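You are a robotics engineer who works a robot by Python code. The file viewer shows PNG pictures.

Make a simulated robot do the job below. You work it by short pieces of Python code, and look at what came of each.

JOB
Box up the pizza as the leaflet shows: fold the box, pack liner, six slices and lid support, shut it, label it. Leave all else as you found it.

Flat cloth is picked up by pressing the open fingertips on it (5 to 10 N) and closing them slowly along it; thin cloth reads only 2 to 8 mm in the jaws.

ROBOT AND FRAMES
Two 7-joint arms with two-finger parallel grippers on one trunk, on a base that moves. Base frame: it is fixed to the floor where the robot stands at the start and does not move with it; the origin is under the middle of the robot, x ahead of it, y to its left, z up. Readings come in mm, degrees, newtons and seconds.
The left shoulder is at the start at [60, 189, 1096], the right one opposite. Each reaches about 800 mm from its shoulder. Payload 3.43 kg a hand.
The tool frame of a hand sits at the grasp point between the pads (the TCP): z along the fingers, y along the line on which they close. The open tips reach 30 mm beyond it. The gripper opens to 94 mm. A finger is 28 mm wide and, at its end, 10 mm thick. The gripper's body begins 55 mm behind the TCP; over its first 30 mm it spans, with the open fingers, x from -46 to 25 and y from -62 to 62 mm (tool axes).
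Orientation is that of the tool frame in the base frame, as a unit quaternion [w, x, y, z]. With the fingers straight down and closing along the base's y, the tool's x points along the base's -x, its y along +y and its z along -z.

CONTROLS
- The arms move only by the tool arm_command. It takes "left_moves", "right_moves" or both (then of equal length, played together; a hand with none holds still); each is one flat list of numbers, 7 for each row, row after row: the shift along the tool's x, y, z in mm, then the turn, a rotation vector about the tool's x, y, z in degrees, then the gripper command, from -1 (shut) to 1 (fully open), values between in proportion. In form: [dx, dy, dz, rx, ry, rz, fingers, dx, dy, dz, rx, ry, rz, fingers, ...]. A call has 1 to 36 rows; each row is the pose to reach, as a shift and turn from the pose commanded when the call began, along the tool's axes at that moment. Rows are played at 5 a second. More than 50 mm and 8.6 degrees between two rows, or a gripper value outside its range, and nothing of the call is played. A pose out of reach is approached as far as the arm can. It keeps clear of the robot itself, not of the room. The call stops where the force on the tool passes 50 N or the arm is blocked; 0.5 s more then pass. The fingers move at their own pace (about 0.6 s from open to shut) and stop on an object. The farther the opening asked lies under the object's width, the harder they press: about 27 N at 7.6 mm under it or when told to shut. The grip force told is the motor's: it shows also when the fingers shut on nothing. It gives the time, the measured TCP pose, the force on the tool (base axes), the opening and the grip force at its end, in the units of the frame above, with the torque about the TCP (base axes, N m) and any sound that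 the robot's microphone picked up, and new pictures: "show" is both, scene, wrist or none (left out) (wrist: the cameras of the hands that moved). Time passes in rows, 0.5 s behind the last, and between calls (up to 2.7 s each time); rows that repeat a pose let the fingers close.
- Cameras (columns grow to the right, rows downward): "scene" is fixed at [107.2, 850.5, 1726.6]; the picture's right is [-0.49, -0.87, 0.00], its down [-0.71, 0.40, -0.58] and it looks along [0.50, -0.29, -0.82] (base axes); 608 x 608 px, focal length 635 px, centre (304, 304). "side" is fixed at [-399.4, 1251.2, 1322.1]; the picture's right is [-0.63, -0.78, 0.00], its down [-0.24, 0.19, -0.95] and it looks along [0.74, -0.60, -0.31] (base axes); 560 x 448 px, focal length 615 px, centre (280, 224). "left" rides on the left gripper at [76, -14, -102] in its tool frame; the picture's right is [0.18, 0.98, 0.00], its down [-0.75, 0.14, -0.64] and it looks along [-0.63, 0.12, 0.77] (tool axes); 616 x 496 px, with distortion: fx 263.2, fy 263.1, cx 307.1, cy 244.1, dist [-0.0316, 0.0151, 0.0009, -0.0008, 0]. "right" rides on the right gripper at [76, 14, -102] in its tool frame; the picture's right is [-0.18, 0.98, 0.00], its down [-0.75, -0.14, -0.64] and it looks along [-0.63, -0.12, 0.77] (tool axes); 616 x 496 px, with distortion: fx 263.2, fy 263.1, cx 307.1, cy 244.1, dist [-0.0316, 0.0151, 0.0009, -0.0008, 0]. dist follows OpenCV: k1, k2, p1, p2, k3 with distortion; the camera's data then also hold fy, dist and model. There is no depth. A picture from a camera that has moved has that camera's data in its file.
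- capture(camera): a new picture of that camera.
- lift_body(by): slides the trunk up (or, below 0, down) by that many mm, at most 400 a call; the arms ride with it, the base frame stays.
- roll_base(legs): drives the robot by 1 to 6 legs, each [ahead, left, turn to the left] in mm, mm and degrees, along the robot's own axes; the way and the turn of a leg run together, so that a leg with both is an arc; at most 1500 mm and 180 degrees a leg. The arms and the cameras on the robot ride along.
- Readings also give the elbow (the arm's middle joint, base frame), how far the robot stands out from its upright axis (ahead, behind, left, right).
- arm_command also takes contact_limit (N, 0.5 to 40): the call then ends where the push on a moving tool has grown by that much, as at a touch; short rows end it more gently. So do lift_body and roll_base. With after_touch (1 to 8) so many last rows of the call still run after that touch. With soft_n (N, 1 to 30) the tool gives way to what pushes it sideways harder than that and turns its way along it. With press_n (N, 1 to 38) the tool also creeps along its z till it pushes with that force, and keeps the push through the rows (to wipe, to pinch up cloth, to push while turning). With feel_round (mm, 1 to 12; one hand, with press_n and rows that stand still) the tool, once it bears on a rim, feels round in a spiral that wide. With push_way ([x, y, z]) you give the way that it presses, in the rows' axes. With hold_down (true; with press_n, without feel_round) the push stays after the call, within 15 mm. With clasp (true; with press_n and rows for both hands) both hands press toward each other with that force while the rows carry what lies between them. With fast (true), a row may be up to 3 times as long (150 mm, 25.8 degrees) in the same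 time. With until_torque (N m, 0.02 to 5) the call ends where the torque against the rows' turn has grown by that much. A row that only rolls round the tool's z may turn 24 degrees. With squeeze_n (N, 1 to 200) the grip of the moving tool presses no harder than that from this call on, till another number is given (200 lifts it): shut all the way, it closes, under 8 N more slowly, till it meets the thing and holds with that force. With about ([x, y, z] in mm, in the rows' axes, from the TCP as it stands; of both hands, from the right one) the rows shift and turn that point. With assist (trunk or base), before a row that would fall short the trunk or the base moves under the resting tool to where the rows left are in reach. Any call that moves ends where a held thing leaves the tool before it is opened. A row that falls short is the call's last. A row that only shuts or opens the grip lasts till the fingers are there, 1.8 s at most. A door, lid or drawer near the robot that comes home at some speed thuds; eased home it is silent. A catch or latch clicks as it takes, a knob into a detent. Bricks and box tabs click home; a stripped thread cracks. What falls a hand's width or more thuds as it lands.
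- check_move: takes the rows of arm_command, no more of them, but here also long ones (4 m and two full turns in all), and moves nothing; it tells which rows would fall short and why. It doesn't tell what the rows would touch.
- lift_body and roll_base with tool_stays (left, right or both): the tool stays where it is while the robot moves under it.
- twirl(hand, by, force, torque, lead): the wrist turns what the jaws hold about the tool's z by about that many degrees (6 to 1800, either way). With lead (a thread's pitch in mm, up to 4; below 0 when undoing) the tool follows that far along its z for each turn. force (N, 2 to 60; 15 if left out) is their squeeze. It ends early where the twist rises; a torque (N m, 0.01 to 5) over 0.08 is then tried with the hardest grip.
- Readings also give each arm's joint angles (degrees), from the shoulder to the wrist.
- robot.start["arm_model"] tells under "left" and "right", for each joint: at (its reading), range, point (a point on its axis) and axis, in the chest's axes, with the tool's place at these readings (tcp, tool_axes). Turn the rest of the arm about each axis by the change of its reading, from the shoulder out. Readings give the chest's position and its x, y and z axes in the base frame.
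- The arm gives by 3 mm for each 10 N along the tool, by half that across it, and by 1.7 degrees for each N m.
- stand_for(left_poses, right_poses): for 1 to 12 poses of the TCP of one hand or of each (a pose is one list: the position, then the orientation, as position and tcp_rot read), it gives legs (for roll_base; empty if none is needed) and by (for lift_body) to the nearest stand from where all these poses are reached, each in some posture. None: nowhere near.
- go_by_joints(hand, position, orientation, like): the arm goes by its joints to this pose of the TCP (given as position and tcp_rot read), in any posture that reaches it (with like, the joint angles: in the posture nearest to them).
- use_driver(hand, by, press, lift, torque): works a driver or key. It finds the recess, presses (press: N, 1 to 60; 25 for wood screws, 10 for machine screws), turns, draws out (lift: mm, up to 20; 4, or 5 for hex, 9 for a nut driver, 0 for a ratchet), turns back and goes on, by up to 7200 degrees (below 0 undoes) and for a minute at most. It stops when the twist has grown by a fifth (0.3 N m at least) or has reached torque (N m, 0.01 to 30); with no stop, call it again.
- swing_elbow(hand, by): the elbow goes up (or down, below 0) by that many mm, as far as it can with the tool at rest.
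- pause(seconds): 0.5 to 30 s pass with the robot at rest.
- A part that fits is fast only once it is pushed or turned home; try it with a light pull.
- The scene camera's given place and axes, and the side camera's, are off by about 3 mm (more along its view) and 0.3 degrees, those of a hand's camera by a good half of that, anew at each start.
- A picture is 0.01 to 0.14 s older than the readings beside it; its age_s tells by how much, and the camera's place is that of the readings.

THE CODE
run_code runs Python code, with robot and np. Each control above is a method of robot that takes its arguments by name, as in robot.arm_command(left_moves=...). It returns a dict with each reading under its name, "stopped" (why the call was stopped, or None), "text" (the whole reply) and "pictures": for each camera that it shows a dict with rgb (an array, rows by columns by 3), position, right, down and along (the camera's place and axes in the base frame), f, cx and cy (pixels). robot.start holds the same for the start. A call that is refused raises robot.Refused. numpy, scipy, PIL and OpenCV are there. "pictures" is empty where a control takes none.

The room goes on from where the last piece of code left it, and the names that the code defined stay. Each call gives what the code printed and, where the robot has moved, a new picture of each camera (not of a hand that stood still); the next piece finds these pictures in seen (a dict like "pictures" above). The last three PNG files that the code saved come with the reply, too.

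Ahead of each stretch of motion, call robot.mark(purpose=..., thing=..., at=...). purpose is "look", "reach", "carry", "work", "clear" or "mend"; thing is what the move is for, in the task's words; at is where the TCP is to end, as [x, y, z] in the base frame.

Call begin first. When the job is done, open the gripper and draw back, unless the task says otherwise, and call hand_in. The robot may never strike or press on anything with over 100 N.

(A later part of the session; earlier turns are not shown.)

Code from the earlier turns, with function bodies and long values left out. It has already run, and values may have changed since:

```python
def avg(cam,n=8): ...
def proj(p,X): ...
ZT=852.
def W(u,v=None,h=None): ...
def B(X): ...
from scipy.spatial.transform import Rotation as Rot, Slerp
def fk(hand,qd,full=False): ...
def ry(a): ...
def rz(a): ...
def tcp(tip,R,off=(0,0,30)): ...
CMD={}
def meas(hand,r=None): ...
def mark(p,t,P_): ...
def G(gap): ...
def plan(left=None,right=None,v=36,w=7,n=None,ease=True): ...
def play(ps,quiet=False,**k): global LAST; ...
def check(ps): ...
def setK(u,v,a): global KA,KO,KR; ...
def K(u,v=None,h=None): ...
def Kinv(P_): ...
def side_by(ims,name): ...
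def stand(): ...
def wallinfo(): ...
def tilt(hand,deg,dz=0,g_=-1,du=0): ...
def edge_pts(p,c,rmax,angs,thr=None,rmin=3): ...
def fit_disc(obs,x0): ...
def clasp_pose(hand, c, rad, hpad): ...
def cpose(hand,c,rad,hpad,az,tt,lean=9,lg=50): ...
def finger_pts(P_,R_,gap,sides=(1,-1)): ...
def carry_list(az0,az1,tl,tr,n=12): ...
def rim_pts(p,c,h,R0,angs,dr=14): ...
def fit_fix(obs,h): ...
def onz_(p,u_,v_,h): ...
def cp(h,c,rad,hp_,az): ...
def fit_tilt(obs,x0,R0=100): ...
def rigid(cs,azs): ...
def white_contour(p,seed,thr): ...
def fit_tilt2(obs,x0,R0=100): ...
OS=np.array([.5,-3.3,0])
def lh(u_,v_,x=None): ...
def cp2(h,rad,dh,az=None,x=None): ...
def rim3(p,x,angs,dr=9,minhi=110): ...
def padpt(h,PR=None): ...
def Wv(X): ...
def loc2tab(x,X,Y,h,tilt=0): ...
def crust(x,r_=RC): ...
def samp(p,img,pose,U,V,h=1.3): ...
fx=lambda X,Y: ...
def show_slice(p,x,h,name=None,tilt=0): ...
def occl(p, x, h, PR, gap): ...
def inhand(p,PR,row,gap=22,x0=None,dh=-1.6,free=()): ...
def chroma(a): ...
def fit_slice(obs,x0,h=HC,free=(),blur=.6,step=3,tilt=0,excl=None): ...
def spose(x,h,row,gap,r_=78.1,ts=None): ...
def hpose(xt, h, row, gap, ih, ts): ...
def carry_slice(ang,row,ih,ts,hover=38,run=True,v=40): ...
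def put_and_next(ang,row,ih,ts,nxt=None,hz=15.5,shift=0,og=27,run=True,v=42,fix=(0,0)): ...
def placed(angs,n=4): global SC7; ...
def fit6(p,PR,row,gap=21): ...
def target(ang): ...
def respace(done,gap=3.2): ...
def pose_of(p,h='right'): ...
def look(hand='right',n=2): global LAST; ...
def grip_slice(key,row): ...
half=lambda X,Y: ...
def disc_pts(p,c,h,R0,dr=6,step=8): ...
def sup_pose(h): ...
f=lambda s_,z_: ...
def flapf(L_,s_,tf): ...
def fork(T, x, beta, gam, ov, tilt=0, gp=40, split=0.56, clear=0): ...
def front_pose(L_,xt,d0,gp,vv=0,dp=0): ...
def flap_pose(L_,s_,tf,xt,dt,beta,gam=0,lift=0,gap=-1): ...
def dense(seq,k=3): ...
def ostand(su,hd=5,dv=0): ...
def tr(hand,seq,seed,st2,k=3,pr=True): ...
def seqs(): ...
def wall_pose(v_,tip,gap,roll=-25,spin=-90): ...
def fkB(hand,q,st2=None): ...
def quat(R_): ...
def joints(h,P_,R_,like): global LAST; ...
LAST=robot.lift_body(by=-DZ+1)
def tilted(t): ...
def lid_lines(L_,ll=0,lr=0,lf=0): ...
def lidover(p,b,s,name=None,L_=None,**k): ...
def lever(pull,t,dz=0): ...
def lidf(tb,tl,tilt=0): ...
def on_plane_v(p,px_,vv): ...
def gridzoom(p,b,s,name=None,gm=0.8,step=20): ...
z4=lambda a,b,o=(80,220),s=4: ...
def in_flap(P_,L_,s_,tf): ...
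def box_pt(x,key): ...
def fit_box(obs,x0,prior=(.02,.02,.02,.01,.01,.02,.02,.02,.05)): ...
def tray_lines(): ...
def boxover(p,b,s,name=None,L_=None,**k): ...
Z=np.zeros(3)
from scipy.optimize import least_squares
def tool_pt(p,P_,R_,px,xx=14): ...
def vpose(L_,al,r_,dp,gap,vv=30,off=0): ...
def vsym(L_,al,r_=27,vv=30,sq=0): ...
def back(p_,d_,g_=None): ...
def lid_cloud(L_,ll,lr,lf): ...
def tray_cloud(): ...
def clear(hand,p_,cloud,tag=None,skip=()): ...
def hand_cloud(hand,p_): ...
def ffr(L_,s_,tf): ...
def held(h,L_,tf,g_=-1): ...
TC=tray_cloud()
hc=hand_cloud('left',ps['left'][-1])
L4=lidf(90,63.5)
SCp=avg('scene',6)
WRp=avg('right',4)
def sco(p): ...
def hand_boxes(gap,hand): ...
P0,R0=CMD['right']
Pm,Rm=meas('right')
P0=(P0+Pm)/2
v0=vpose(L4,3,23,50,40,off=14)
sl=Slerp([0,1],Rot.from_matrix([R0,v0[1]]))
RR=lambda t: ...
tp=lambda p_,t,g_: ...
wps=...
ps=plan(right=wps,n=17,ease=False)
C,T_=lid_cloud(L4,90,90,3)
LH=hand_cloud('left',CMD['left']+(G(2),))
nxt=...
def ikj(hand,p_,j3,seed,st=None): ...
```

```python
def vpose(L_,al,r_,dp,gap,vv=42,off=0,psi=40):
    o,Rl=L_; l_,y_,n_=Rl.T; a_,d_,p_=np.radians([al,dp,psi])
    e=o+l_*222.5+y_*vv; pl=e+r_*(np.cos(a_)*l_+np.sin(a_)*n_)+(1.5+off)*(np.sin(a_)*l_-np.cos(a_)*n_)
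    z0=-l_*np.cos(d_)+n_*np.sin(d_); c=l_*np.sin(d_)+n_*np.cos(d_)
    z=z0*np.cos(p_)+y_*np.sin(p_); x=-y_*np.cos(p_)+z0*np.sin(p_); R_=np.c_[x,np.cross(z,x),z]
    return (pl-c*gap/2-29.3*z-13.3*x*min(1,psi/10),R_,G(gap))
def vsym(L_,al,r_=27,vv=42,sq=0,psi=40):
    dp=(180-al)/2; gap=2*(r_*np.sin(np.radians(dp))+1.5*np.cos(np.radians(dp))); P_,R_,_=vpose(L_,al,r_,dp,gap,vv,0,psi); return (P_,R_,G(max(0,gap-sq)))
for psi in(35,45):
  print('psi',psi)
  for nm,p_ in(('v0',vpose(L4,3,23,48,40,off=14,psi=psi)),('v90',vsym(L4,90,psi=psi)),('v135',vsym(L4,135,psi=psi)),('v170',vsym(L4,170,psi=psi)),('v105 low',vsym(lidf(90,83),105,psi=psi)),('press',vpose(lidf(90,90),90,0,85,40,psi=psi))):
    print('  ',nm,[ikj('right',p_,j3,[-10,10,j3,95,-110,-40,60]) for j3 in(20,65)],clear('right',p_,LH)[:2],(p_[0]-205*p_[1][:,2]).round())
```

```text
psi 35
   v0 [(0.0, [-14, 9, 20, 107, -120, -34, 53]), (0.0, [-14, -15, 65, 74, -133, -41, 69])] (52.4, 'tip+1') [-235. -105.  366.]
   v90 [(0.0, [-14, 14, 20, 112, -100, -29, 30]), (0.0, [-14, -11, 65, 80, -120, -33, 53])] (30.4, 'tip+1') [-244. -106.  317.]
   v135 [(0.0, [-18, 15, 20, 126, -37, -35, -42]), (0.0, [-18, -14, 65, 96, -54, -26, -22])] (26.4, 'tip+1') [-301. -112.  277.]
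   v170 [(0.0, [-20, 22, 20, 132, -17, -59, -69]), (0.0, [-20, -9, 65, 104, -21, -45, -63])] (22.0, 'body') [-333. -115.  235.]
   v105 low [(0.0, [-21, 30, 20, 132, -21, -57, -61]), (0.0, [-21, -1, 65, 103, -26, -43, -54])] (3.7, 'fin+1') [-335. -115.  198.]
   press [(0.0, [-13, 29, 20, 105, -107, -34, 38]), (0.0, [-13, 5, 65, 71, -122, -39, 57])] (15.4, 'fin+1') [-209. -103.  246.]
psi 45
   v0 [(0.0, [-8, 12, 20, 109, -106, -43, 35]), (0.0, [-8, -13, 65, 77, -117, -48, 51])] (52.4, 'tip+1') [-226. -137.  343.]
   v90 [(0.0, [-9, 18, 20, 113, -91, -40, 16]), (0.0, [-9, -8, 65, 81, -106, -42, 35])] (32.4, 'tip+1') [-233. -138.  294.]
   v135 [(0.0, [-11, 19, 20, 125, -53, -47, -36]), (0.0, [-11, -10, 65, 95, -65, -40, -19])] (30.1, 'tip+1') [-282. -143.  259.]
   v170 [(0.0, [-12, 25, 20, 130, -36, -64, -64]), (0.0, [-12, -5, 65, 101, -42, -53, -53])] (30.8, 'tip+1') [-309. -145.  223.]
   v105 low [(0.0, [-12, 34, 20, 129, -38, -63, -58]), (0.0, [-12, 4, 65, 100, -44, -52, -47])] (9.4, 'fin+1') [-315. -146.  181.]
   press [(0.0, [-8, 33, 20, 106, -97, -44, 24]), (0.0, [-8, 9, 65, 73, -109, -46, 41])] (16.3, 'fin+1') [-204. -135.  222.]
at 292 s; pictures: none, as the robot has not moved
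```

```python
PSI=38
v0=vpose(L4,3,24,48,40,off=14,psi=PSI)
sl=Slerp([0,1],Rot.from_matrix([R0,v0[1]]))
print(Kinv(v0[0]+30*v0[1][:,2]),np.degrees(Rot.from_matrix(R0.T@v0[1]).magnitude()))
wps=[(P0,R0,G(17),1),(P0-R0[:,2]*42,R0,G(17),2),tp((-120,-125,135),.25,24)+(3,),tp((-120,-75,190),.6,32)+(3.5,),tp((-100,10,200),.92,40)+(3.5,),v0+(2,)]
ps=plan(right=wps,n=15,ease=False)
for p_ in ps['right']: print(Kinv(p_[0]+30*p_[1][:,2]),clear('right',p_,C,T_),clear('right',p_,LH)[:2],clear('right',p_,TC)[:2],hand_cloud('right',p_)[:,2].min().round())
nxt=[vpose(L4,25,25,48,40,psi=PSI),vpose(L4,50,27,47,40,psi=PSI),vpose(L4,70,27,46,40,psi=PSI)]+[vsym(L4,a,psi=PSI) for a in(90,105,120,135,150,170,150,130,105)]
print(check({'right':ps['right']+nxt})[:400])
for a,p_ in zip((25,50,70,90,105,120,135,150,170),nxt):
    Cx,Tx=lid_cloud(L4,90,90,a); print(a,clear('right',p_,Cx,Tx),clear('right',p_,Cx,Tx,skip=('tip','fin')),clear('right',p_,LH)[:2],clear('left',CMD['left']+(G(2),),Cx[Tx=='f']))
```

```text
[-82.2  52.9 181.6] 94.97247626641207
[ -49.9 -107.8  103.4] (4.2, 'fin+1', 'r') (94.2, 'body') (45.9, 'tip-1') 28.0
[ -60.  -108.   104.4] (7.6, 'tip+1', 'r') (94.4, 'body') (47.0, 'tip-1') 29.0
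[ -82.2 -107.3  107.4] (8.3, 'tip+1', 'r') (93.9, 'body') (50.0, 'tip-1') 32.0
[ -95.9 -107.9  111.1] (16.6, 'tip+1', 'r') (98.7, 'body') (53.9, 'tip-1') 37.0
[-106.2 -113.5  116.7] (22.7, 'tip+1', 'f') (112.8, 'body') (58.7, 'tip+1') 45.0
[-114.8 -121.4  124.4] (22.3, 'tip+1', 'f') (129.3, 'body') (65.3, 'tip+1') 56.0
[-119.7 -125.2  133.2] (20.4, 'tip+1', 'f') (142.9, 'body') (73.9, 'tip+1') 69.0
[-120.7 -120.6  144.3] (14.1, 'tip+1', 'f') (146.8, 'tip+1') (84.6, 'tip+1') 87.0
[-120.9 -110.1  159.9] (12.9, 'tip+1', 'f') (139.2, 'tip+1') (99.7, 'tip+1') 110.0
[-120.7  -96.1  175.7] (16.3, 'tip+1', 'f') (131.2, 'tip+1') (115.1, 'tip+1') 135.0
[-120.2  -80.9  187.4] (21.4, 'tip+1', 'f') (123.1, 'tip+1') (126.6, 'tip+1') 156.0
[-119.   -65.3  192.7] (24.9, 'tip+1', 'f') (113.5, 'tip+1') (131.8, 'tip+1') 171.0
[-115.1  -45.6  196.6] (26.3, 'tip+1', 'f') (101.6, 'tip+1') (135.4, 'tip+1') 177.0
[-109.5  -23.5  199.4] (26.7, 'tip+1', 'f') (89.3, 'tip+1') (137.9, 'tip+1') 180.0
[-103.4   -1.8  200.4] (26.5, 'tip+1', 'f') (78.4, 'tip+1') (139.0, 'tip+1') 182.0
[-97.3  17.4 199.1] (24.1, 'tip+1', 'f') (69.3, 'tip+1') (138.1, 'tip+1') 181.0
[-90.   35.5 192.3] (16.4, 'tip+1', 'f') (59.4, 'tip+1') (131.8, 'tip+1') 175.0
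[-82.2  52.9 181.6] (8.1, 'tip+1', 'f') (52.1, 'tip+1') (121.6, 'tip+1') 165.0
right hand would fall short: row 5, 6, 7, 8, 9 (row 5: the arm would meet the robot's body; short by 14.0 mm and 7.0 degrees; another posture of the arm reaches the last pose; with assist the robot looks for a place from which the rows are in reach)
25 (-0.8, 'tip+1', 'f') (41.4, 'cam', 'f') (31.1, 'tip+1') (27.4, 'tip-1', None)
50 (0.7, 'tip+1', 'f') (41.3, 'cam', 'lid') (25.7, 'tip+1') (15.4, 'fin-1', None)
70 (0.8, 'tip+1', 'f') (32.4, 'cam', 'lid') (27.7, 'tip+1') (4.8, 'fin-1', None)
90 (1.0, 'tip+1', 'f') (24.7, 'cam', 'lid') (31.7, 'tip+1') (-0.7, 'fin-1', None)
105 (1.1, 'tip+1', 'f') (22.3, 'cam', 'lid') (29.4, 'tip+1') (-1.7, 'fin-1', None)
120 (1.2, 'tip+1', 'f') (20.1, 'cam', 'lid') (28.0, 'tip+1') (0.8, 'tip-1', None)
135 (1.3, 'tip+1', 'f') (18.4, 'cam', 'lid') (27.4, 'tip+1') (1.4, 'tip-1', None)
150 (1.4, 'tip+1', 'f') (17.1, 'cam', 'lid') (27.5, 'tip+1') (2.0, 'tip-1', None)
170 (1.0, 'fin+1', 'f') (16.0, 'cam', 'lid') (26.6, 'body') (6.8, 'tip-1', None)
at 292 s; pictures: scene, side
```

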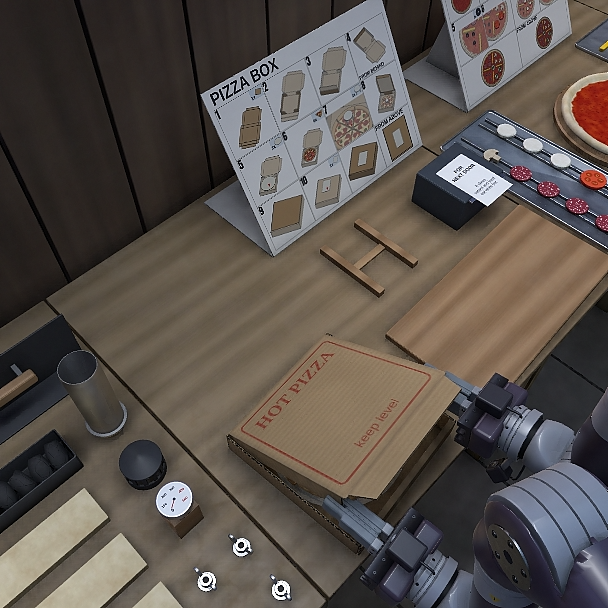

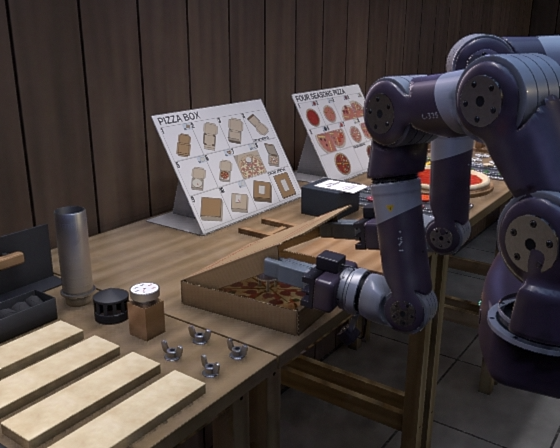

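```python
best=None
for (ua,va,ha,ta),(ub,vb,hb,tb_) in [((-88,-140,118,.16),(-88,-125,178,.48)),((-86,-145,122,.22),(-85,-120,182,.55))]:
    wps=[(P0,R0,G(17),1),(P0-R0[:,2]*36,R0,G(17),2),tp((ua,va,ha),ta,20)+(2.4,),tp((ub,vb,hb),tb_,26)+(4.2,),tp((-88,-25,205),.85,38)+(4.2,),v0+(2.6,)]
    ps=plan(right=wps,n=16,ease=False)
    print(len(ps['right']),[clear('right',p_,C,T_)[0] for p_ in ps['right']],min(hand_cloud('right',p_)[:,2].min().round() for p_ in ps['right']))
    t_=check({'right':ps['right']+nxt}); print(t_[:300])
    if t_.startswith('every') and best is None: best=ps
```

```text
17 [5.1, 8.0, 8.9, 5.3, 11.6, 14.4, 10.2, 13.5, 16.8, 20.0, 16.8, 18.6, 24.7, 27.6, 25.6, 18.5, 8.1] 28.0
every row is in reach
18 [4.7, 7.9, 8.7, 5.3, 10.3, 18.2, 13.4, 14.0, 18.0, 19.5, 18.7, 17.3, 22.0, 26.1, 27.6, 24.9, 17.7, 8.1] 28.0
every row is in reach
at 292 s; pictures: scene, side
```

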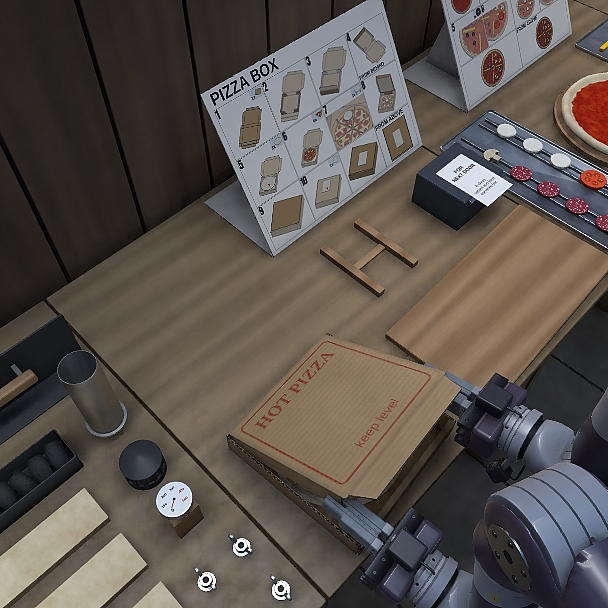

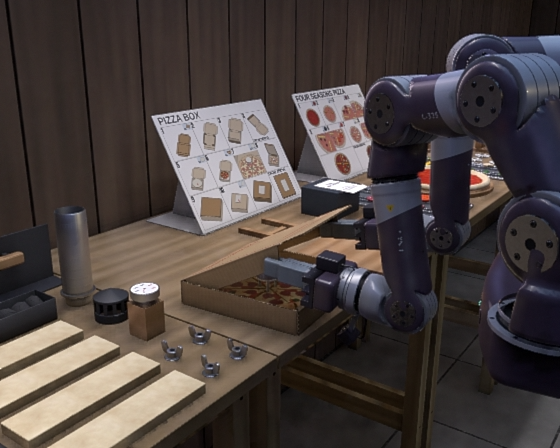

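```python
wps=[(P0,R0,G(17),1),(P0-R0[:,2]*41,R0,G(17),2),tp((-92,-143,122),.2,20)+(2.6,),tp((-88,-120,184),.53,26)+(4.2,),tp((-88,-25,205),.85,38)+(4.2,),v0+(2.6,)]
ps=plan(right=wps,n=16,ease=False); ps['right'][0]=(P0-R0[:,2]*1,R0,G(17))
print(len(ps['right']),[clear('right',p_,C,T_)[0] for p_ in ps['right']])
t_=check(ps); print(t_[:200]); assert t_.startswith('every')
mark('reach','front flap of the lid',v0[0])
r=play(ps)
SCp=avg('scene',6); SDp=avg('side',6); WLp=avg('left',3); WRp=avg('right',4)
side_by([boxover(WRp,(0,0,616,340),2,None,L4,ll=90,lr=90,lf=0)],'a.png')
side_by([boxover(sco(SCp),(205,320,475,570),3.5,None,L4,ll=90,lr=90,lf=0),gridzoom(SDp,(165,170,385,345),4,None,0.6,20)],'b.png')
print(LAST['left_joint angles'],LAST['right_joint angles'],LAST['chest position'])
```

```text
16 [5.4, 8.1, 12.1, 11.1, 19.0, 17.3, 15.9, 17.5, 19.9, 18.9, 19.0, 24.4, 27.4, 26.2, 18.8, 8.1]
every row is in reach
t 295.9 stopped: None ["right joints allow a turn about the tool's z of: [130.0, -230.0]", 'stops so far: 1, the hardest at 52 N']
  left tcp [-207.5   85.   104.7] tip [-177.7   88.   106.8] z [0.99, 0.1, 0.07] F [1.6 0.2 1.4] T [0.18, -0.36, 0.0] gap 2.1 grip 27.0 | cmd-meas [-1.5  0.3 -1.5] 0.6
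  right tcp [-204.6   10.1  205. ] tip [-199.8   29.   182.2] z [0.16, 0.63, -0.76] F [0.3 0.  0.2] T [0.05, 0.02, -0.01] gap 39.4 grip 0.0 | cmd-meas [ 1.9  4.2 -0.7] 0.5
[-29.2, 32.1, 56.9, 105.8, 28.5, -107.2, 7.8] [-12.1, 9.2, 18.9, 109.8, -114.1, -36.1, 45.9] [-88.8, 432.0, 1109.5]
at 296 s; pictures: scene, right, left, side, a.png, b.png
```

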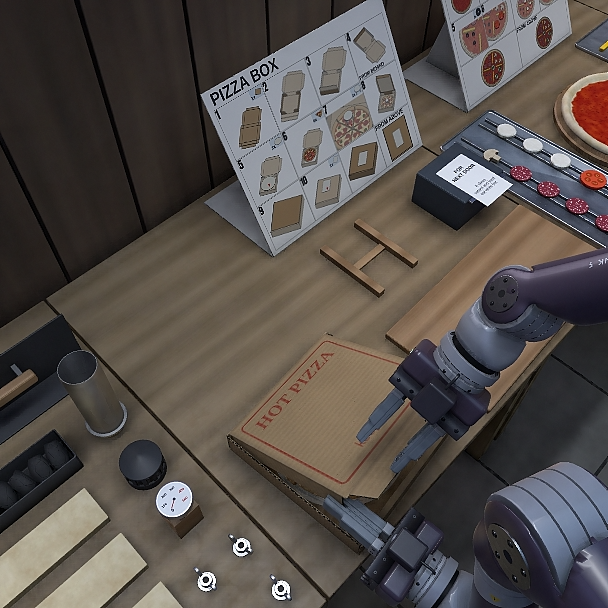

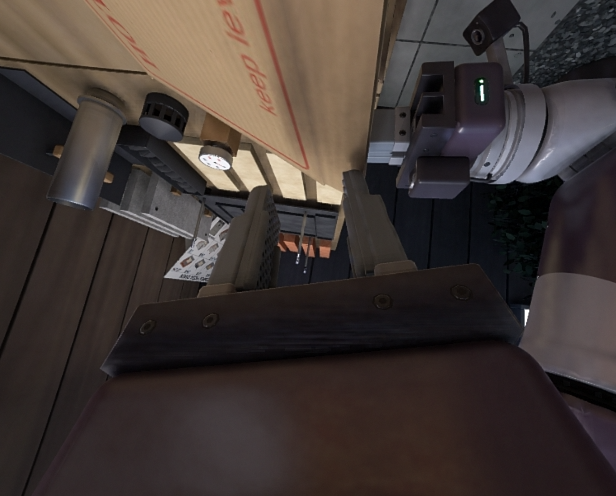

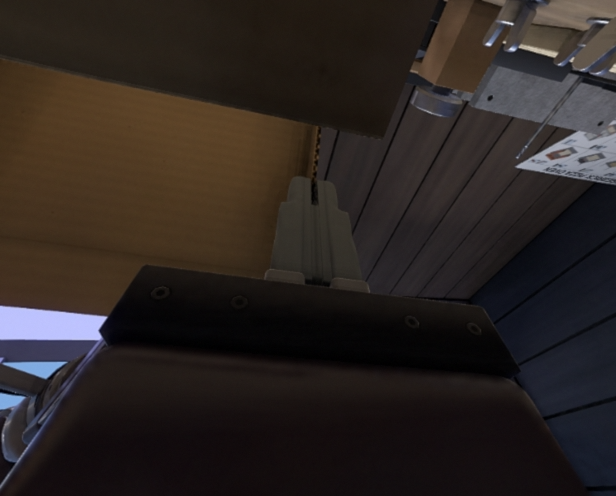

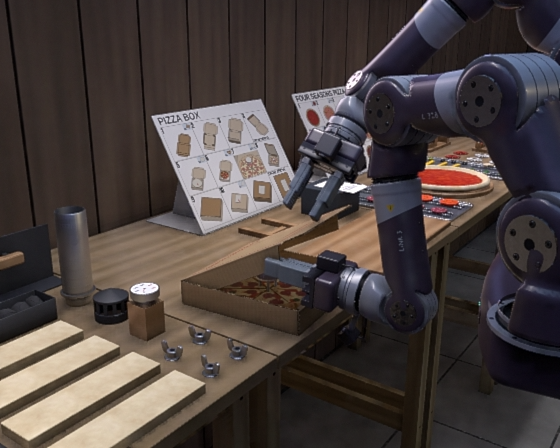

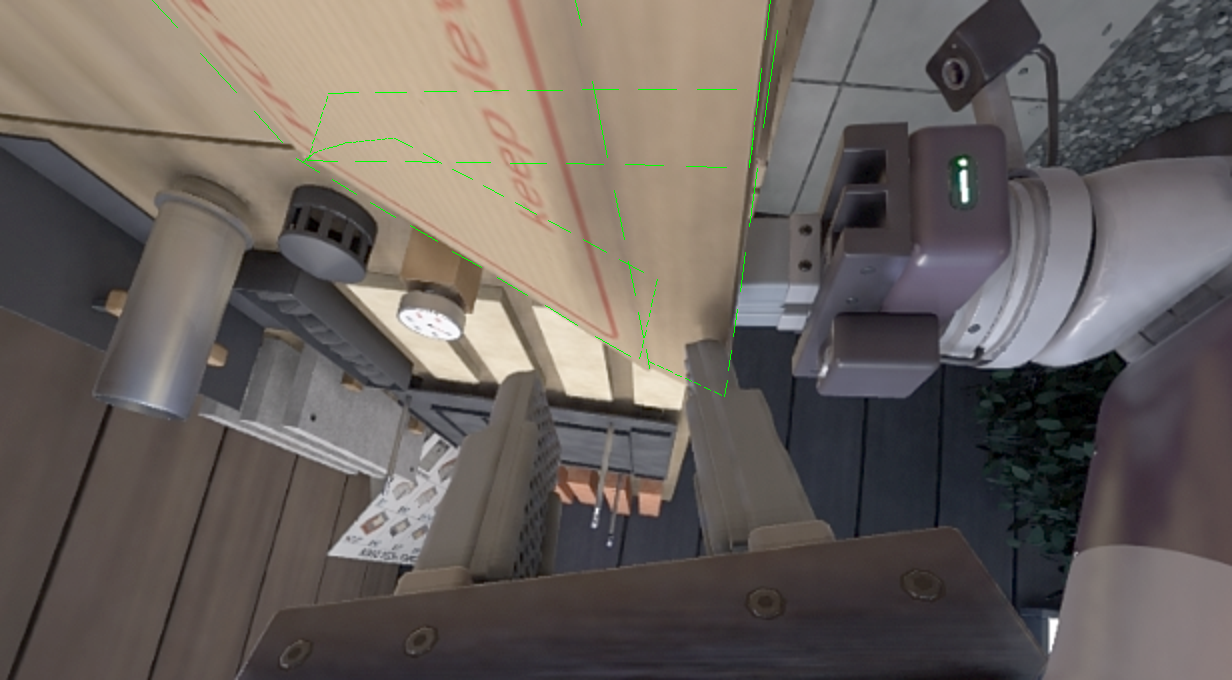

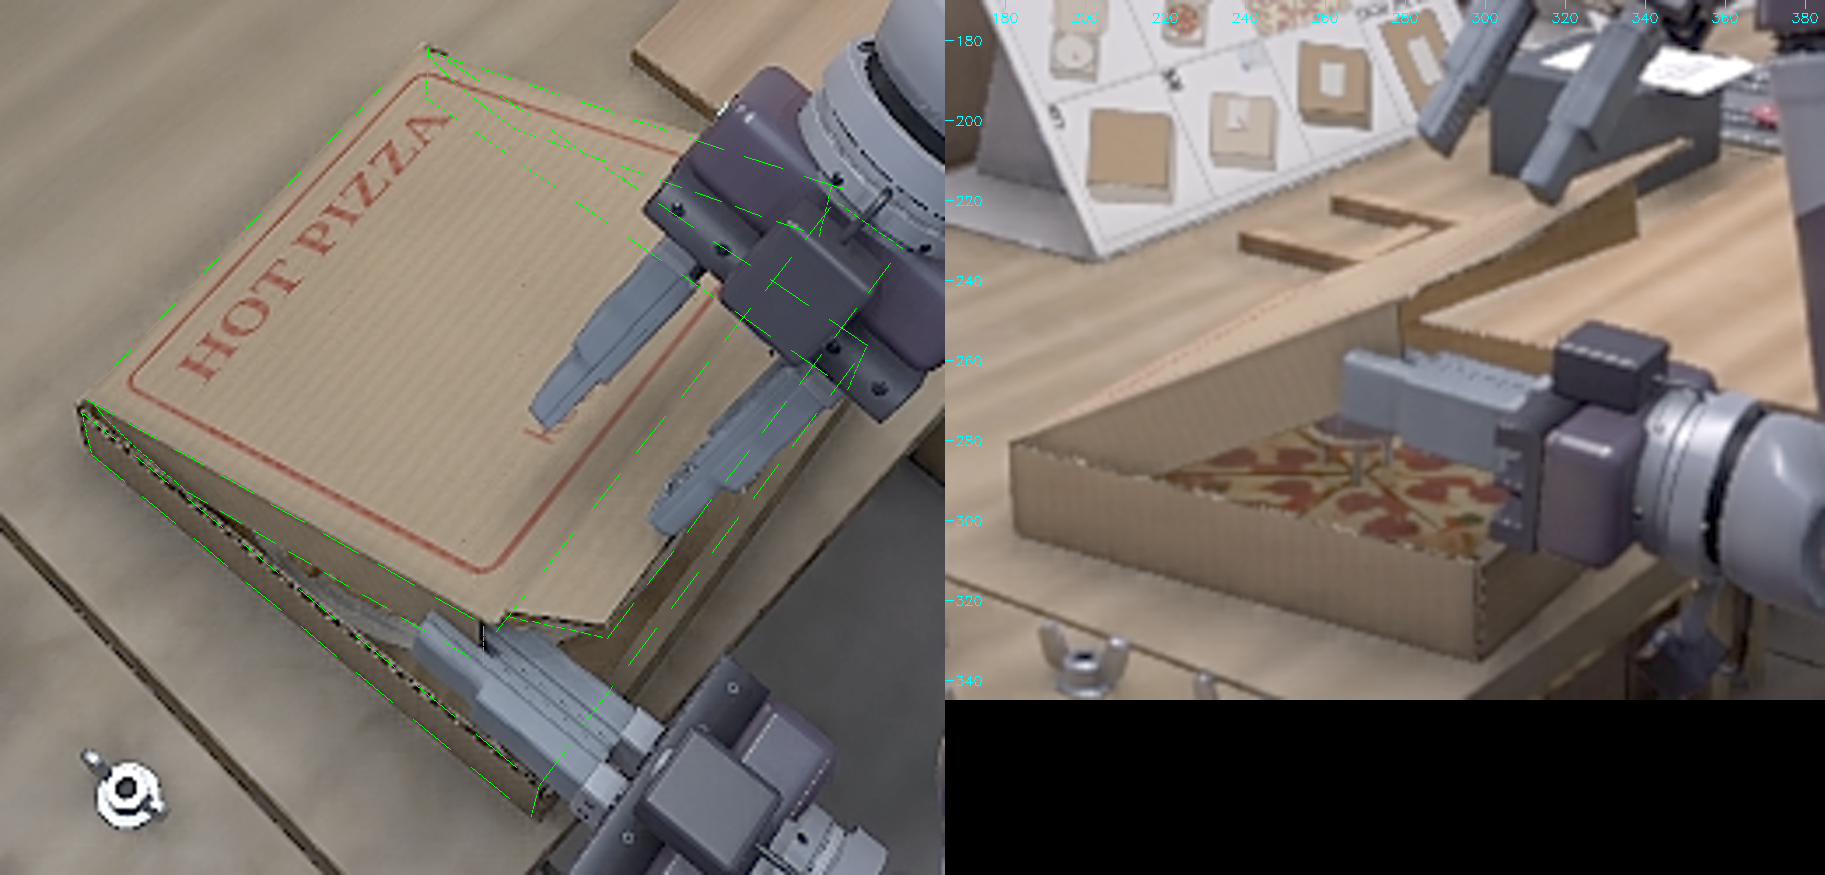

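```python
rows=[vpose(L4,3,24,48,40,off=5,psi=PSI)]+[vpose(L4,a,r_,d_,40,psi=PSI,off=o_) for a,r_,d_,o_ in[(12,24,48,3),(28,25.5,47.5,1.5),(44,27,47,0),(60,27,46.5,0),(76,27,46,0)]]
rows+=[vsym(L4,a,psi=PSI,sq=q_) for a,q_ in[(90,0),(101,0),(112,.5),(123,1),(134,1),(145,1),(156,1.5),(165,3),(169,6)]]
ps={'right':rows}
print([round((p_[2]+1)*47,1) for p_ in rows],check(ps)[:100])
mark('work','front flap of the lid',rows[-1][0])
r=play(ps,contact_limit=20)
SCp=avg('scene',6); SDp=avg('side',6); WLp=avg('left',3); WRp=avg('right',4)
side_by([boxover(WRp,(100,0,516,340),2,None,L4,ll=90,lr=90,lf=168),boxover(WLp,(0,0,416,340),2,None,L4,ll=90,lr=90,lf=168)],'a.png')
side_by([boxover(sco(SCp),(205,320,475,570),3.5,None,L4,ll=90,lr=90,lf=168),gridzoom(SDp,(165,170,385,345),4,None,0.6,20)],'b.png')
```

```text
[40.0, 40.0, 40.0, 40.0, 40.0, 40.0, 40.3, 36.7, 32.2, 27.4, 22.9, 18.1, 12.7, 7.0, 2.2] every row is in reach
t 300.1 stopped: None ["right joints allow a turn about the tool's z of: [230.0, -110.0]", 'stops so far: 1, the hardest at 52 N']
  left tcp [-208.4   84.7  102.1] tip [-178.6   88.1  103.9] z [0.99, 0.11, 0.06] F [ 6.5 -0.1 -0.9] T [0.35, -0.11, 0.31] gap 2.0 grip 26.9 | cmd-meas [-0.6  0.6  1.1] 0.6
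  right tcp [-202.3   14.6  151.6] tip [-184.    35.   139.4] z [0.61, 0.68, -0.41] F [-6.4 -1.5 10.9] T [0.11, -0.2, 0.03] gap 4.8 grip 11.0 | cmd-meas [ 0.6 -0.3 -4.1] 0.7
at 300 s; pictures: scene, right, left, side, a.png, b.png
```

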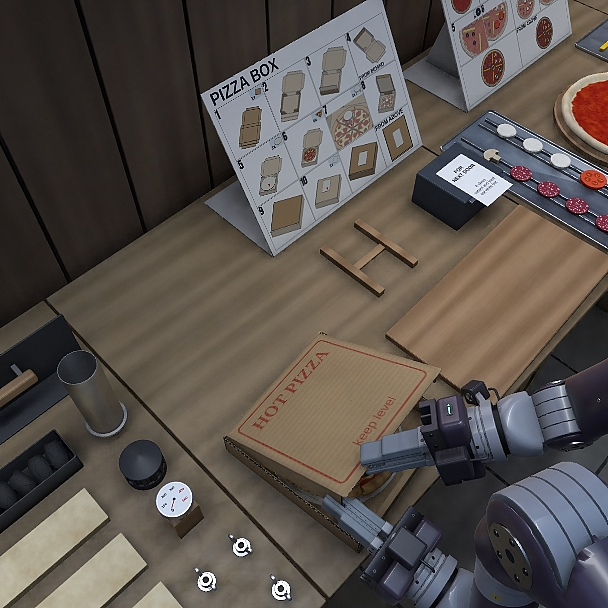

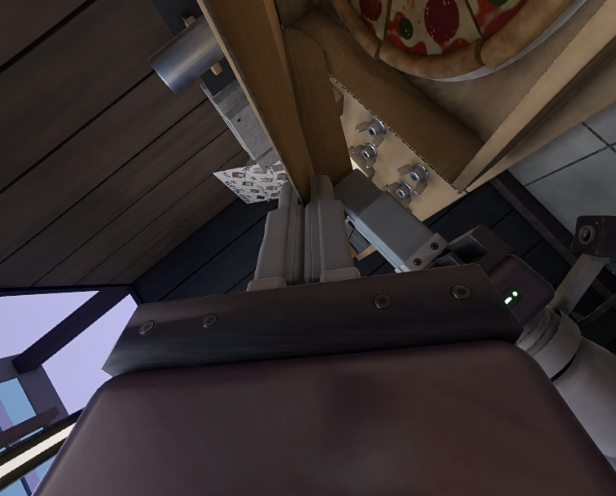

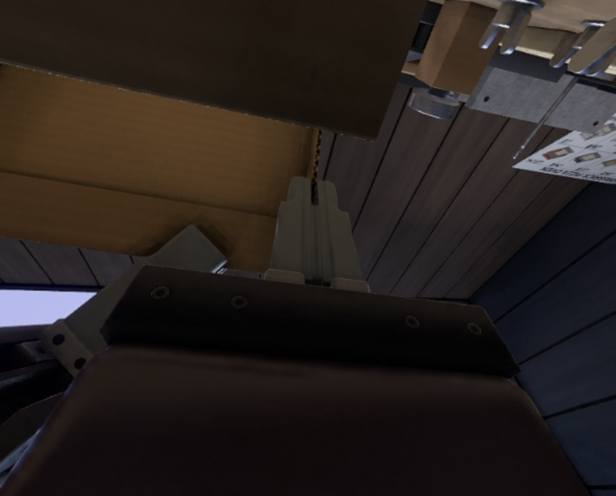

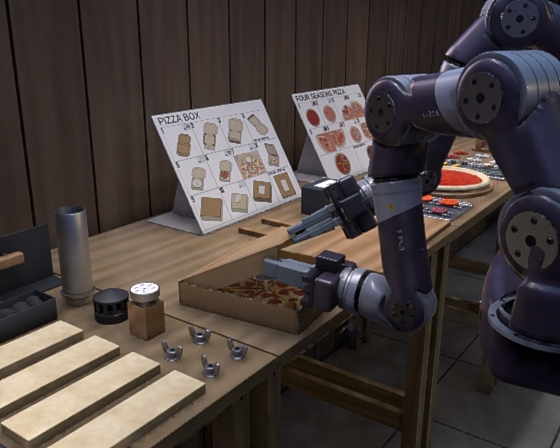

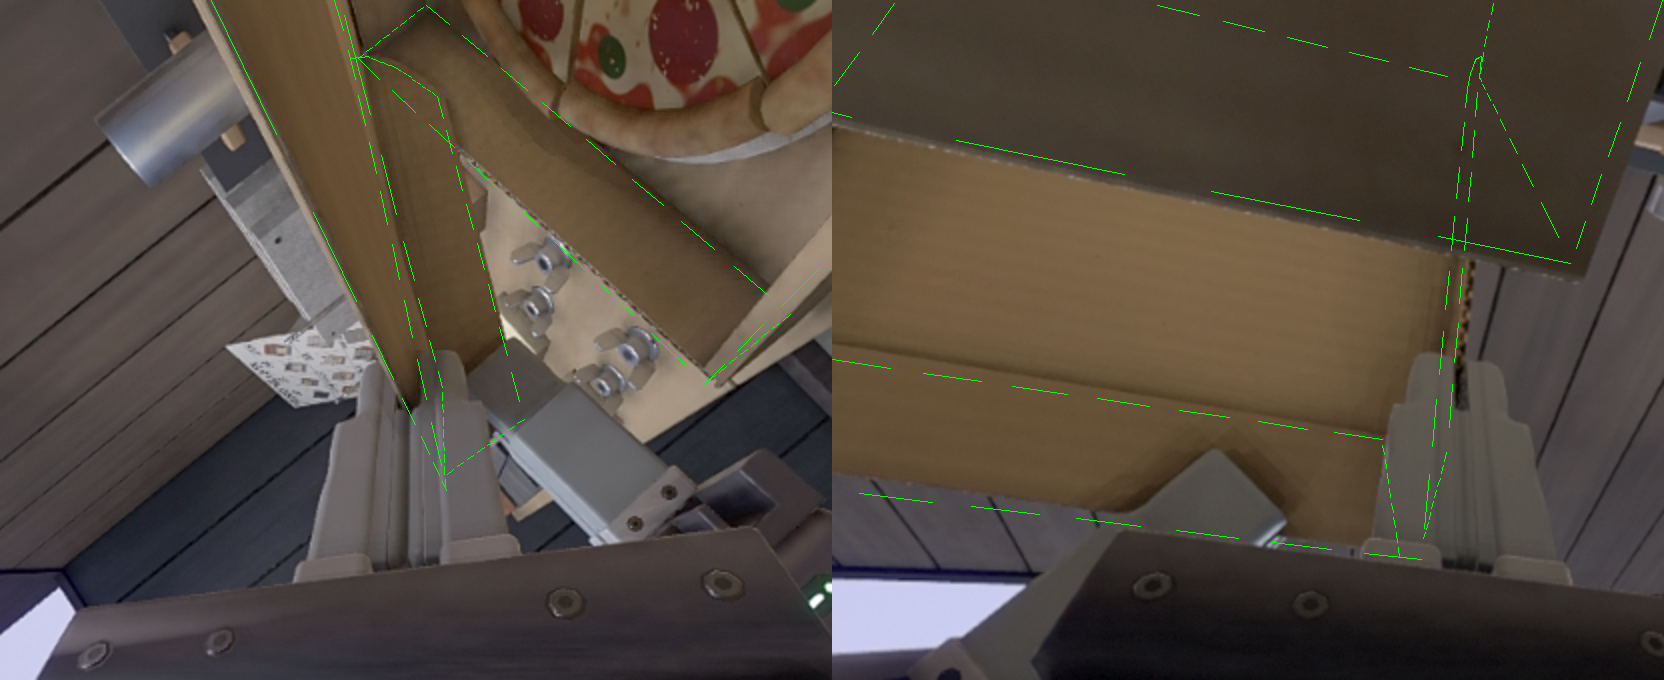

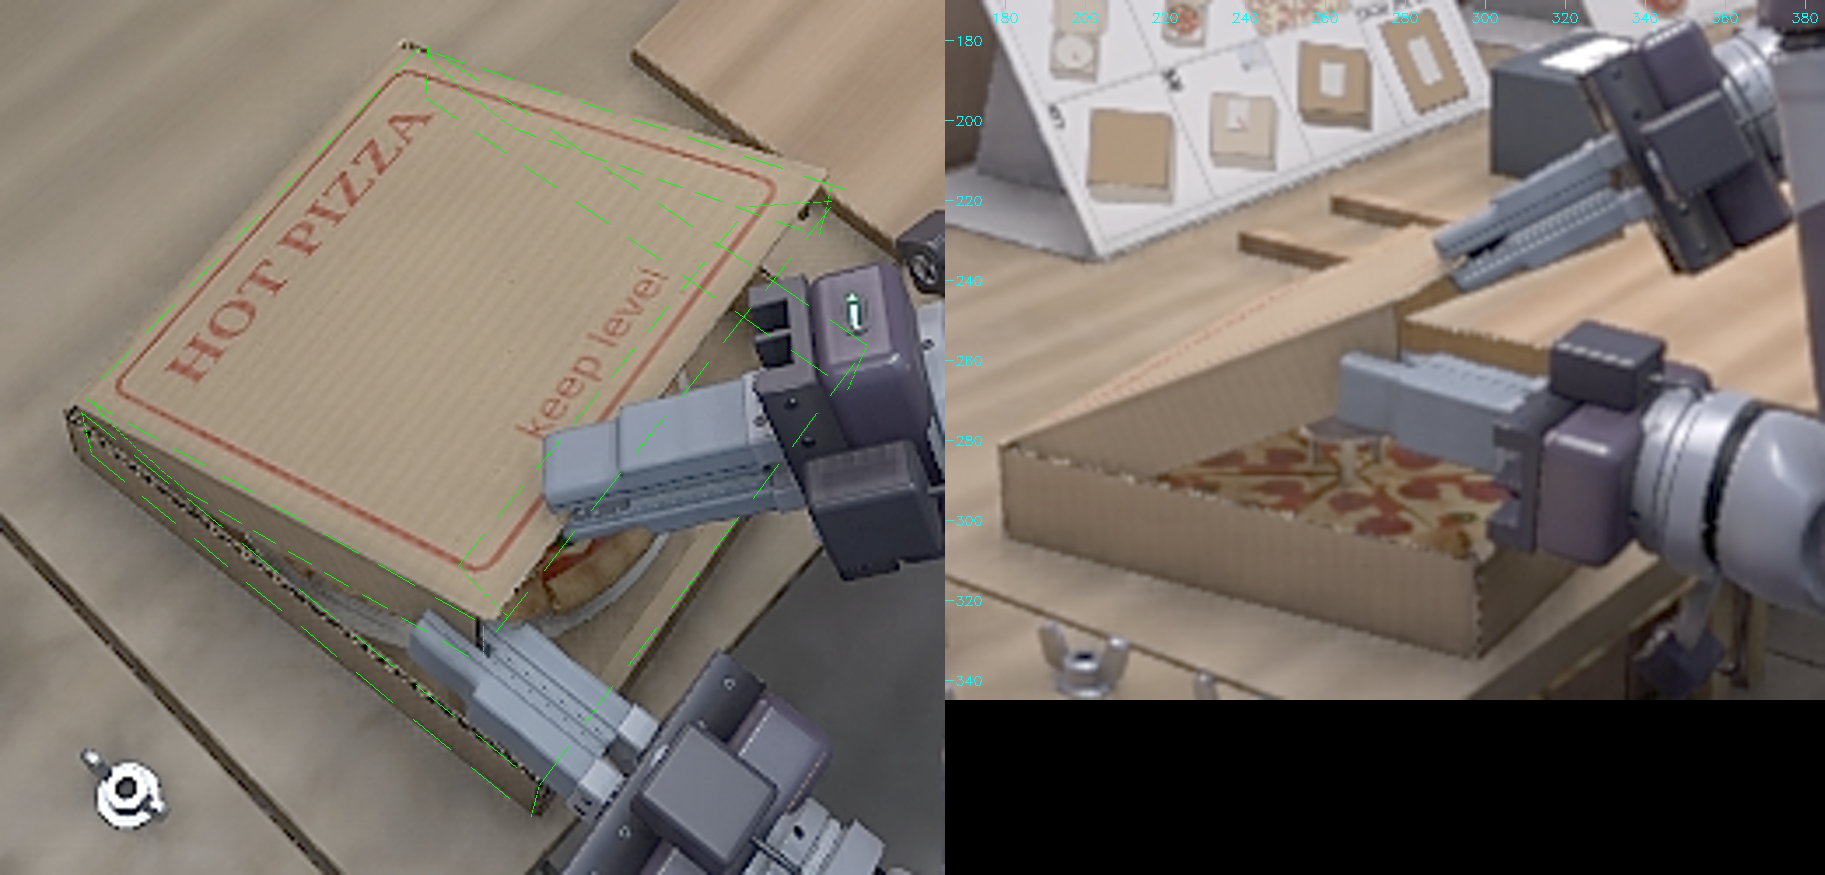

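```python
SCp=avg('scene',12); SDp=avg('side',12); WRp=avg('right',8)
side_by([gridzoom(SCp,(212,420,272,480),12,None,0.55,10),gridzoom(SCp,(305,320,365,360),12,None,0.55,10)],'a.png')
side_by([gridzoom(SDp,(170,260,230,315),12,None,0.55,10),gridzoom(SCp,(405,355,460,410),12,None,0.55,10)],'b.png')
gridzoom(WRp,(240,0,400,140),7,'c.png',0.55,10)
print(LAST['text'][:1800])
```

```text
t: 300.1
left_position: [289.7, 682.6, 954.1]
left_tcp_rot: [0.716, -0.133, 0.672, 0.135]
left_contact_force: [6.3, 1.6, -0.9]
left_wrist_torque: [0.37, -0.01, 0.31]
left_finger_gap: 2.0
left_grasp_force: 26.9
left_joint angles: [-29.4, 32.4, 57.5, 104.4, 29.1, -106.2, 7.4]
left_elbow: [133.4, 606.0, 1213.4]
right_position: [314.2, 616.7, 1003.6]
right_tcp_rot: [-0.544, 0.768, -0.336, 0.027]
right_contact_force: [-5.8, -3.2, 10.9]
right_wrist_torque: [0.16, -0.16, 0.03]
right_finger_gap: 4.8
right_grasp_force: 11.0
right_joint angles: [-18.1, -9.0, 65.4, 103.7, -27.4, -47.9, -59.3]
right_elbow: [134.9, 364.4, 1329.3]
right joints allow a turn about the tool's z of: [230.0, -110.0]
trunk travel left (down, up): [-682.0, 308.0]
robot x, y, heading: [-89.7, 432.4, 23.6]
stands out: [480.0, 265.0, 278.0, 272.0]
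chest position: [-88.4, 431.6, 1113.7]
chest axes: [[0.9173, 0.3981, -0.0007], [-0.3981, 0.9173, 0.0003], [0.0007, 0.0, 1.0]]
stops so far: 1, the hardest at 52 N
at 300 s; pictures: a.png, b.png, c.png
```

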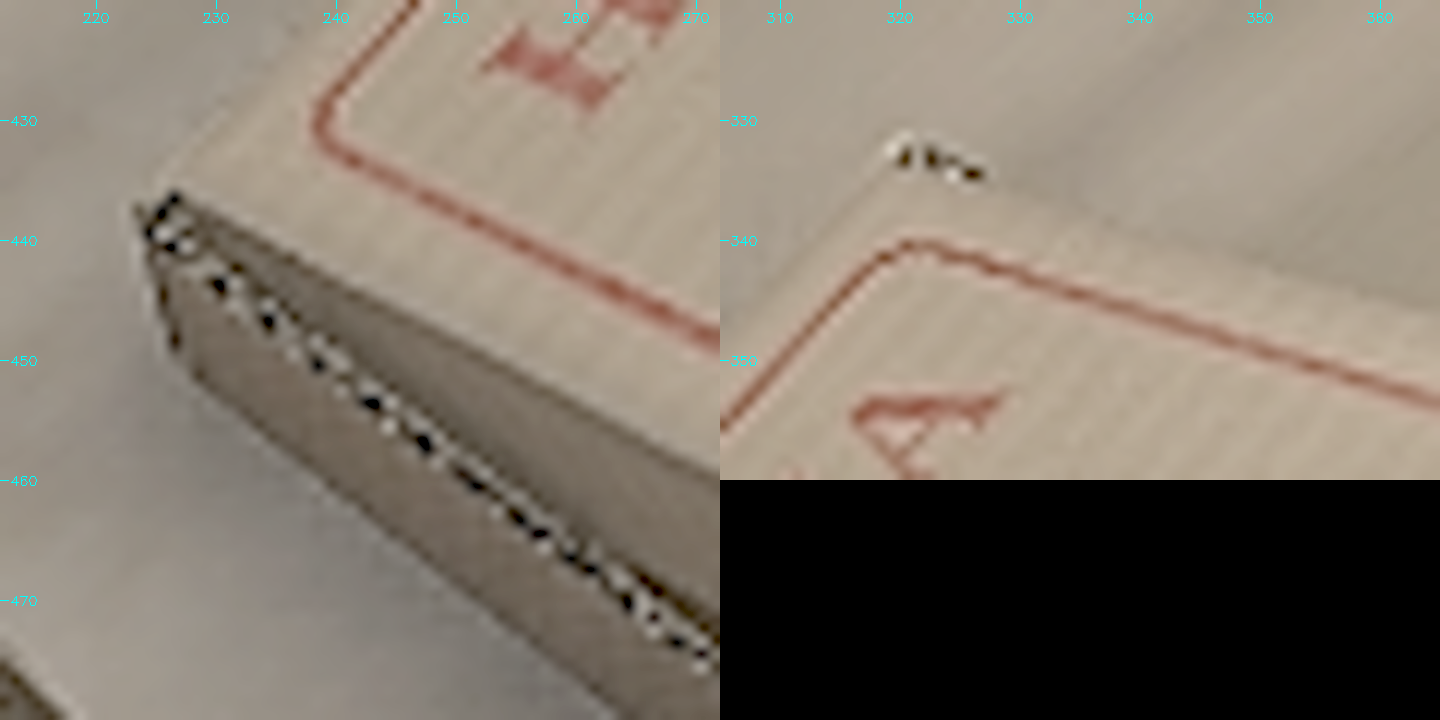

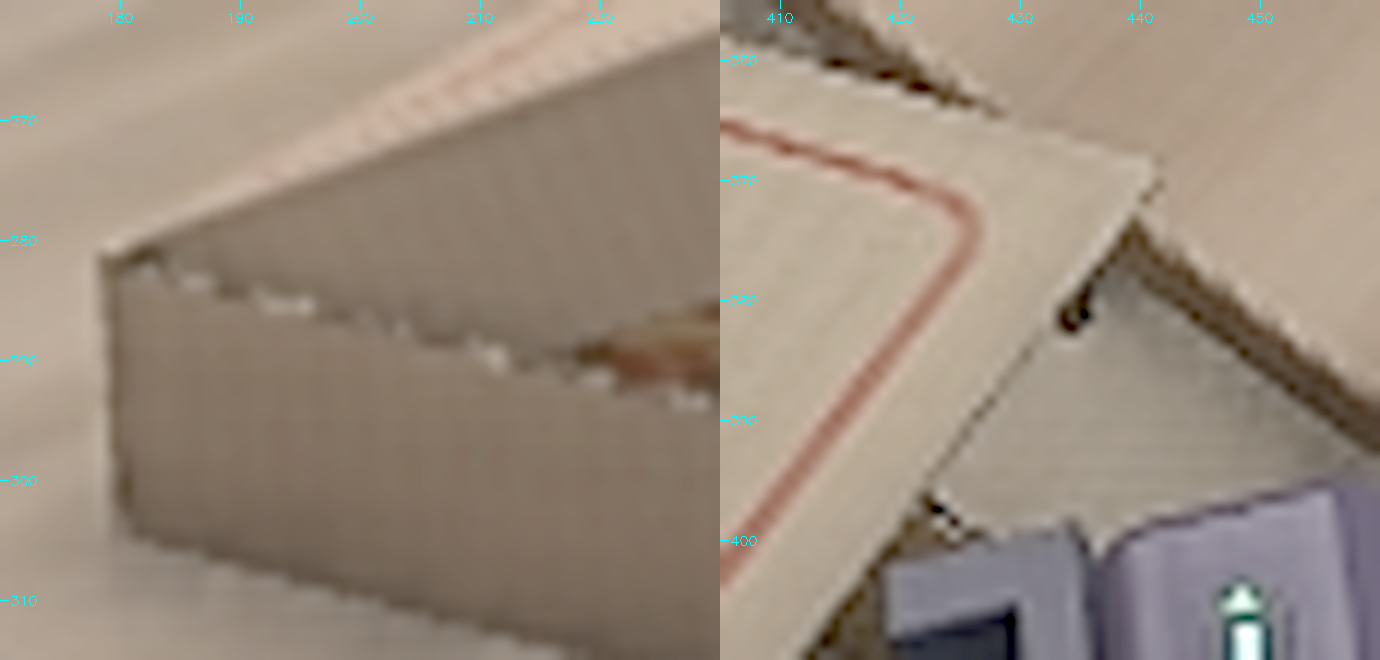

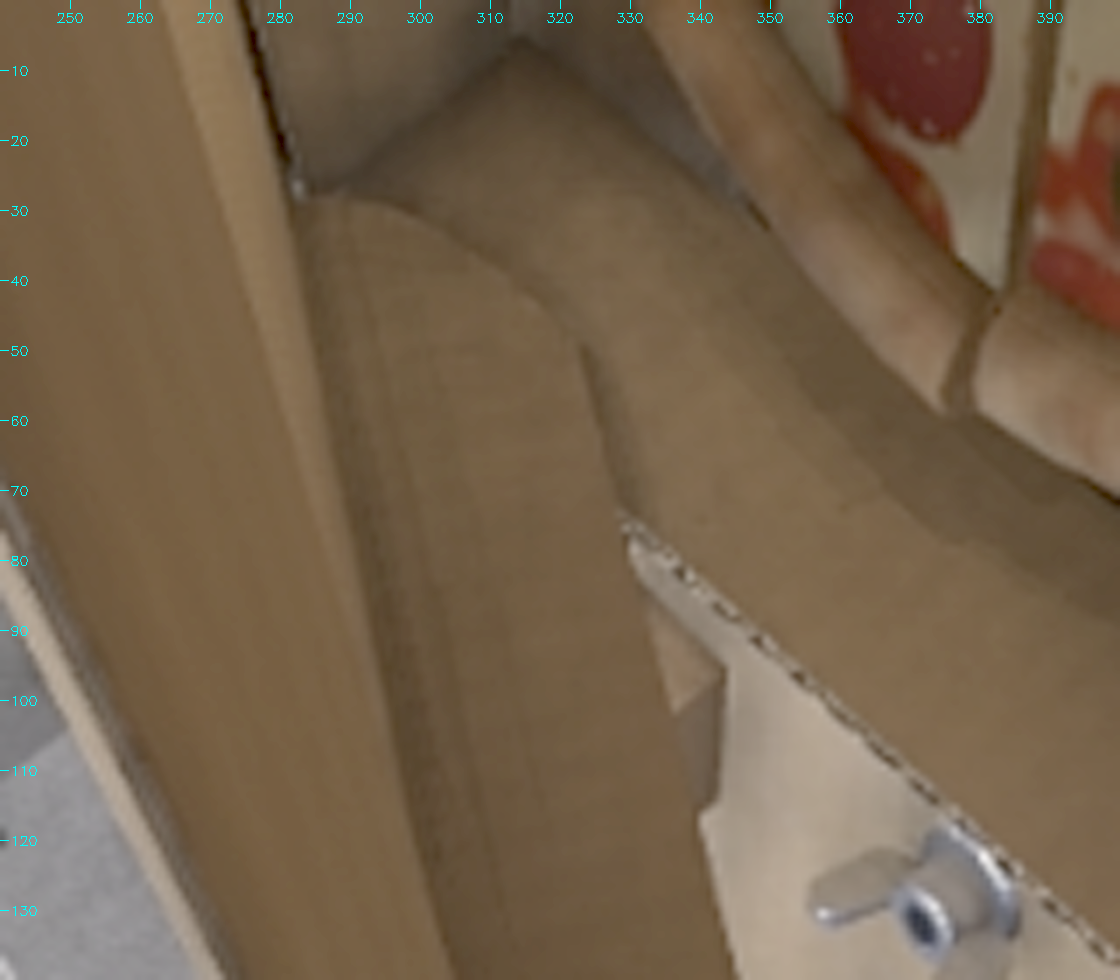

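```python
print(B(SDp['position']),B(SCp['position']))
P0,R0=CMD['left']; Pm,Rm=meas('left')
Rp=R0@np.eye(3); Rp=rz(22)@ry(22)@R0   # turned a little left and down
park=(tcp((-170,330,255),Rp),Rp,G(60))
print(Rp[:,2].round(2),park[0]-205*Rp[:,2],ikj('left',park,30,LAST['left_joint angles']))
sl=Slerp([0,1],Rot.from_matrix([R0,Rp]))
t0=Pm+30*R0[:,2]
wps=[(Pm,R0,G(12),1),(Pm-R0[:,2]*32+KR@[0,2,0],R0,G(12),2),(tcp(t0+KR@[-36,45,14],RR(.12)),RR(.12),G(24),2),(tcp((-200,230,190),RR(.55)),RR(.55),G(45),3),park+(3.5,)]
ps=plan(left=wps,n=11,ease=False); ps['left'][0]=(Pm,R0,G(12))
C,T_=lid_cloud(L4,90,90,172); RH=hand_cloud('right',CMD['right']+(G(5),))
for p_ in ps['left']:
    hc=hand_cloud('left',p_); on=hc[hc[:,0]>-252]
    print(Kinv(p_[0]+30*p_[1][:,2]),clear('left',p_,C,T_),clear('left',p_,RH)[:2],on[:,2].min().round(),hc[hc[:,2]<30][:,0].max().round() if (hc[:,2]<30).any() else None)
print(check(ps)[:300])
px=proj(SDp,np.array([W(x_) for x_ in hand_cloud('left',park)[::20]])); print(px.min(0),px.max(0))
px=proj(SCp,np.array([W(x_) for x_ in hand_cloud('left',park)[::20]])); print(px.min(0),px.max(0))
```

```text
[-721.5  816.   470.1] [-339.6  295.1  874.6]
[ 0.8  0.5 -0.3] [-366.3  224.1  329.1] (0.0, [11, -3, 30, 124, 12, -42, -8])
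[-57.5 105.4 103.9] (3.7, 'tip+1', 'l') (24.9, 'fin-1') 85.0 -287.0
[-70.  105.8 102.8] (4.2, 'tip+1', 'l') (27.0, 'body') 85.0 -299.0
[-88.3 107.  102. ] (9.4, 'tip+1', 'l') (28.8, 'body') 86.0 -318.0
[-93.2 118.6 105.4] (12.0, 'tip-1', 'l') (38.7, 'tip-1') 90.0 -325.0
[-93.8 144.8 115.5] (19.2, 'tip-1', 'l') (59.7, 'body') 100.0 -329.0
[-89.4 172.6 130.8] (40.4, 'tip-1', 'l') (76.1, 'body') 116.0 None
[-79.8 205.5 156.1] (65.1, 'fin-1', 'lid') (101.2, 'body') 142.0 None
[-68.6 238.4 182.4] (85.1, 'body', 'lid') (123.9, 'body') 168.0 None
[-58.6 267.5 202.9] (105.5, 'body', 'lid') (146.1, 'body') 189.0 None
[-48.1 294.9 221.8] (131.3, 'body', 'lid') (168.0, 'body') 208.0 None
[-37.1 321.  239.2] (159.0, 'body', 'lid') (189.6, 'body') 225.0 None
[-25.5 345.6 255. ] (178.8, 'cam', 'lid') (213.1, 'body') 241.0 None
every row is in reach
[153.9 111.8] [351.8 246.3]
[142.9 574.6] [432.5 782.2]
at 300 s; pictures: scene, side
```

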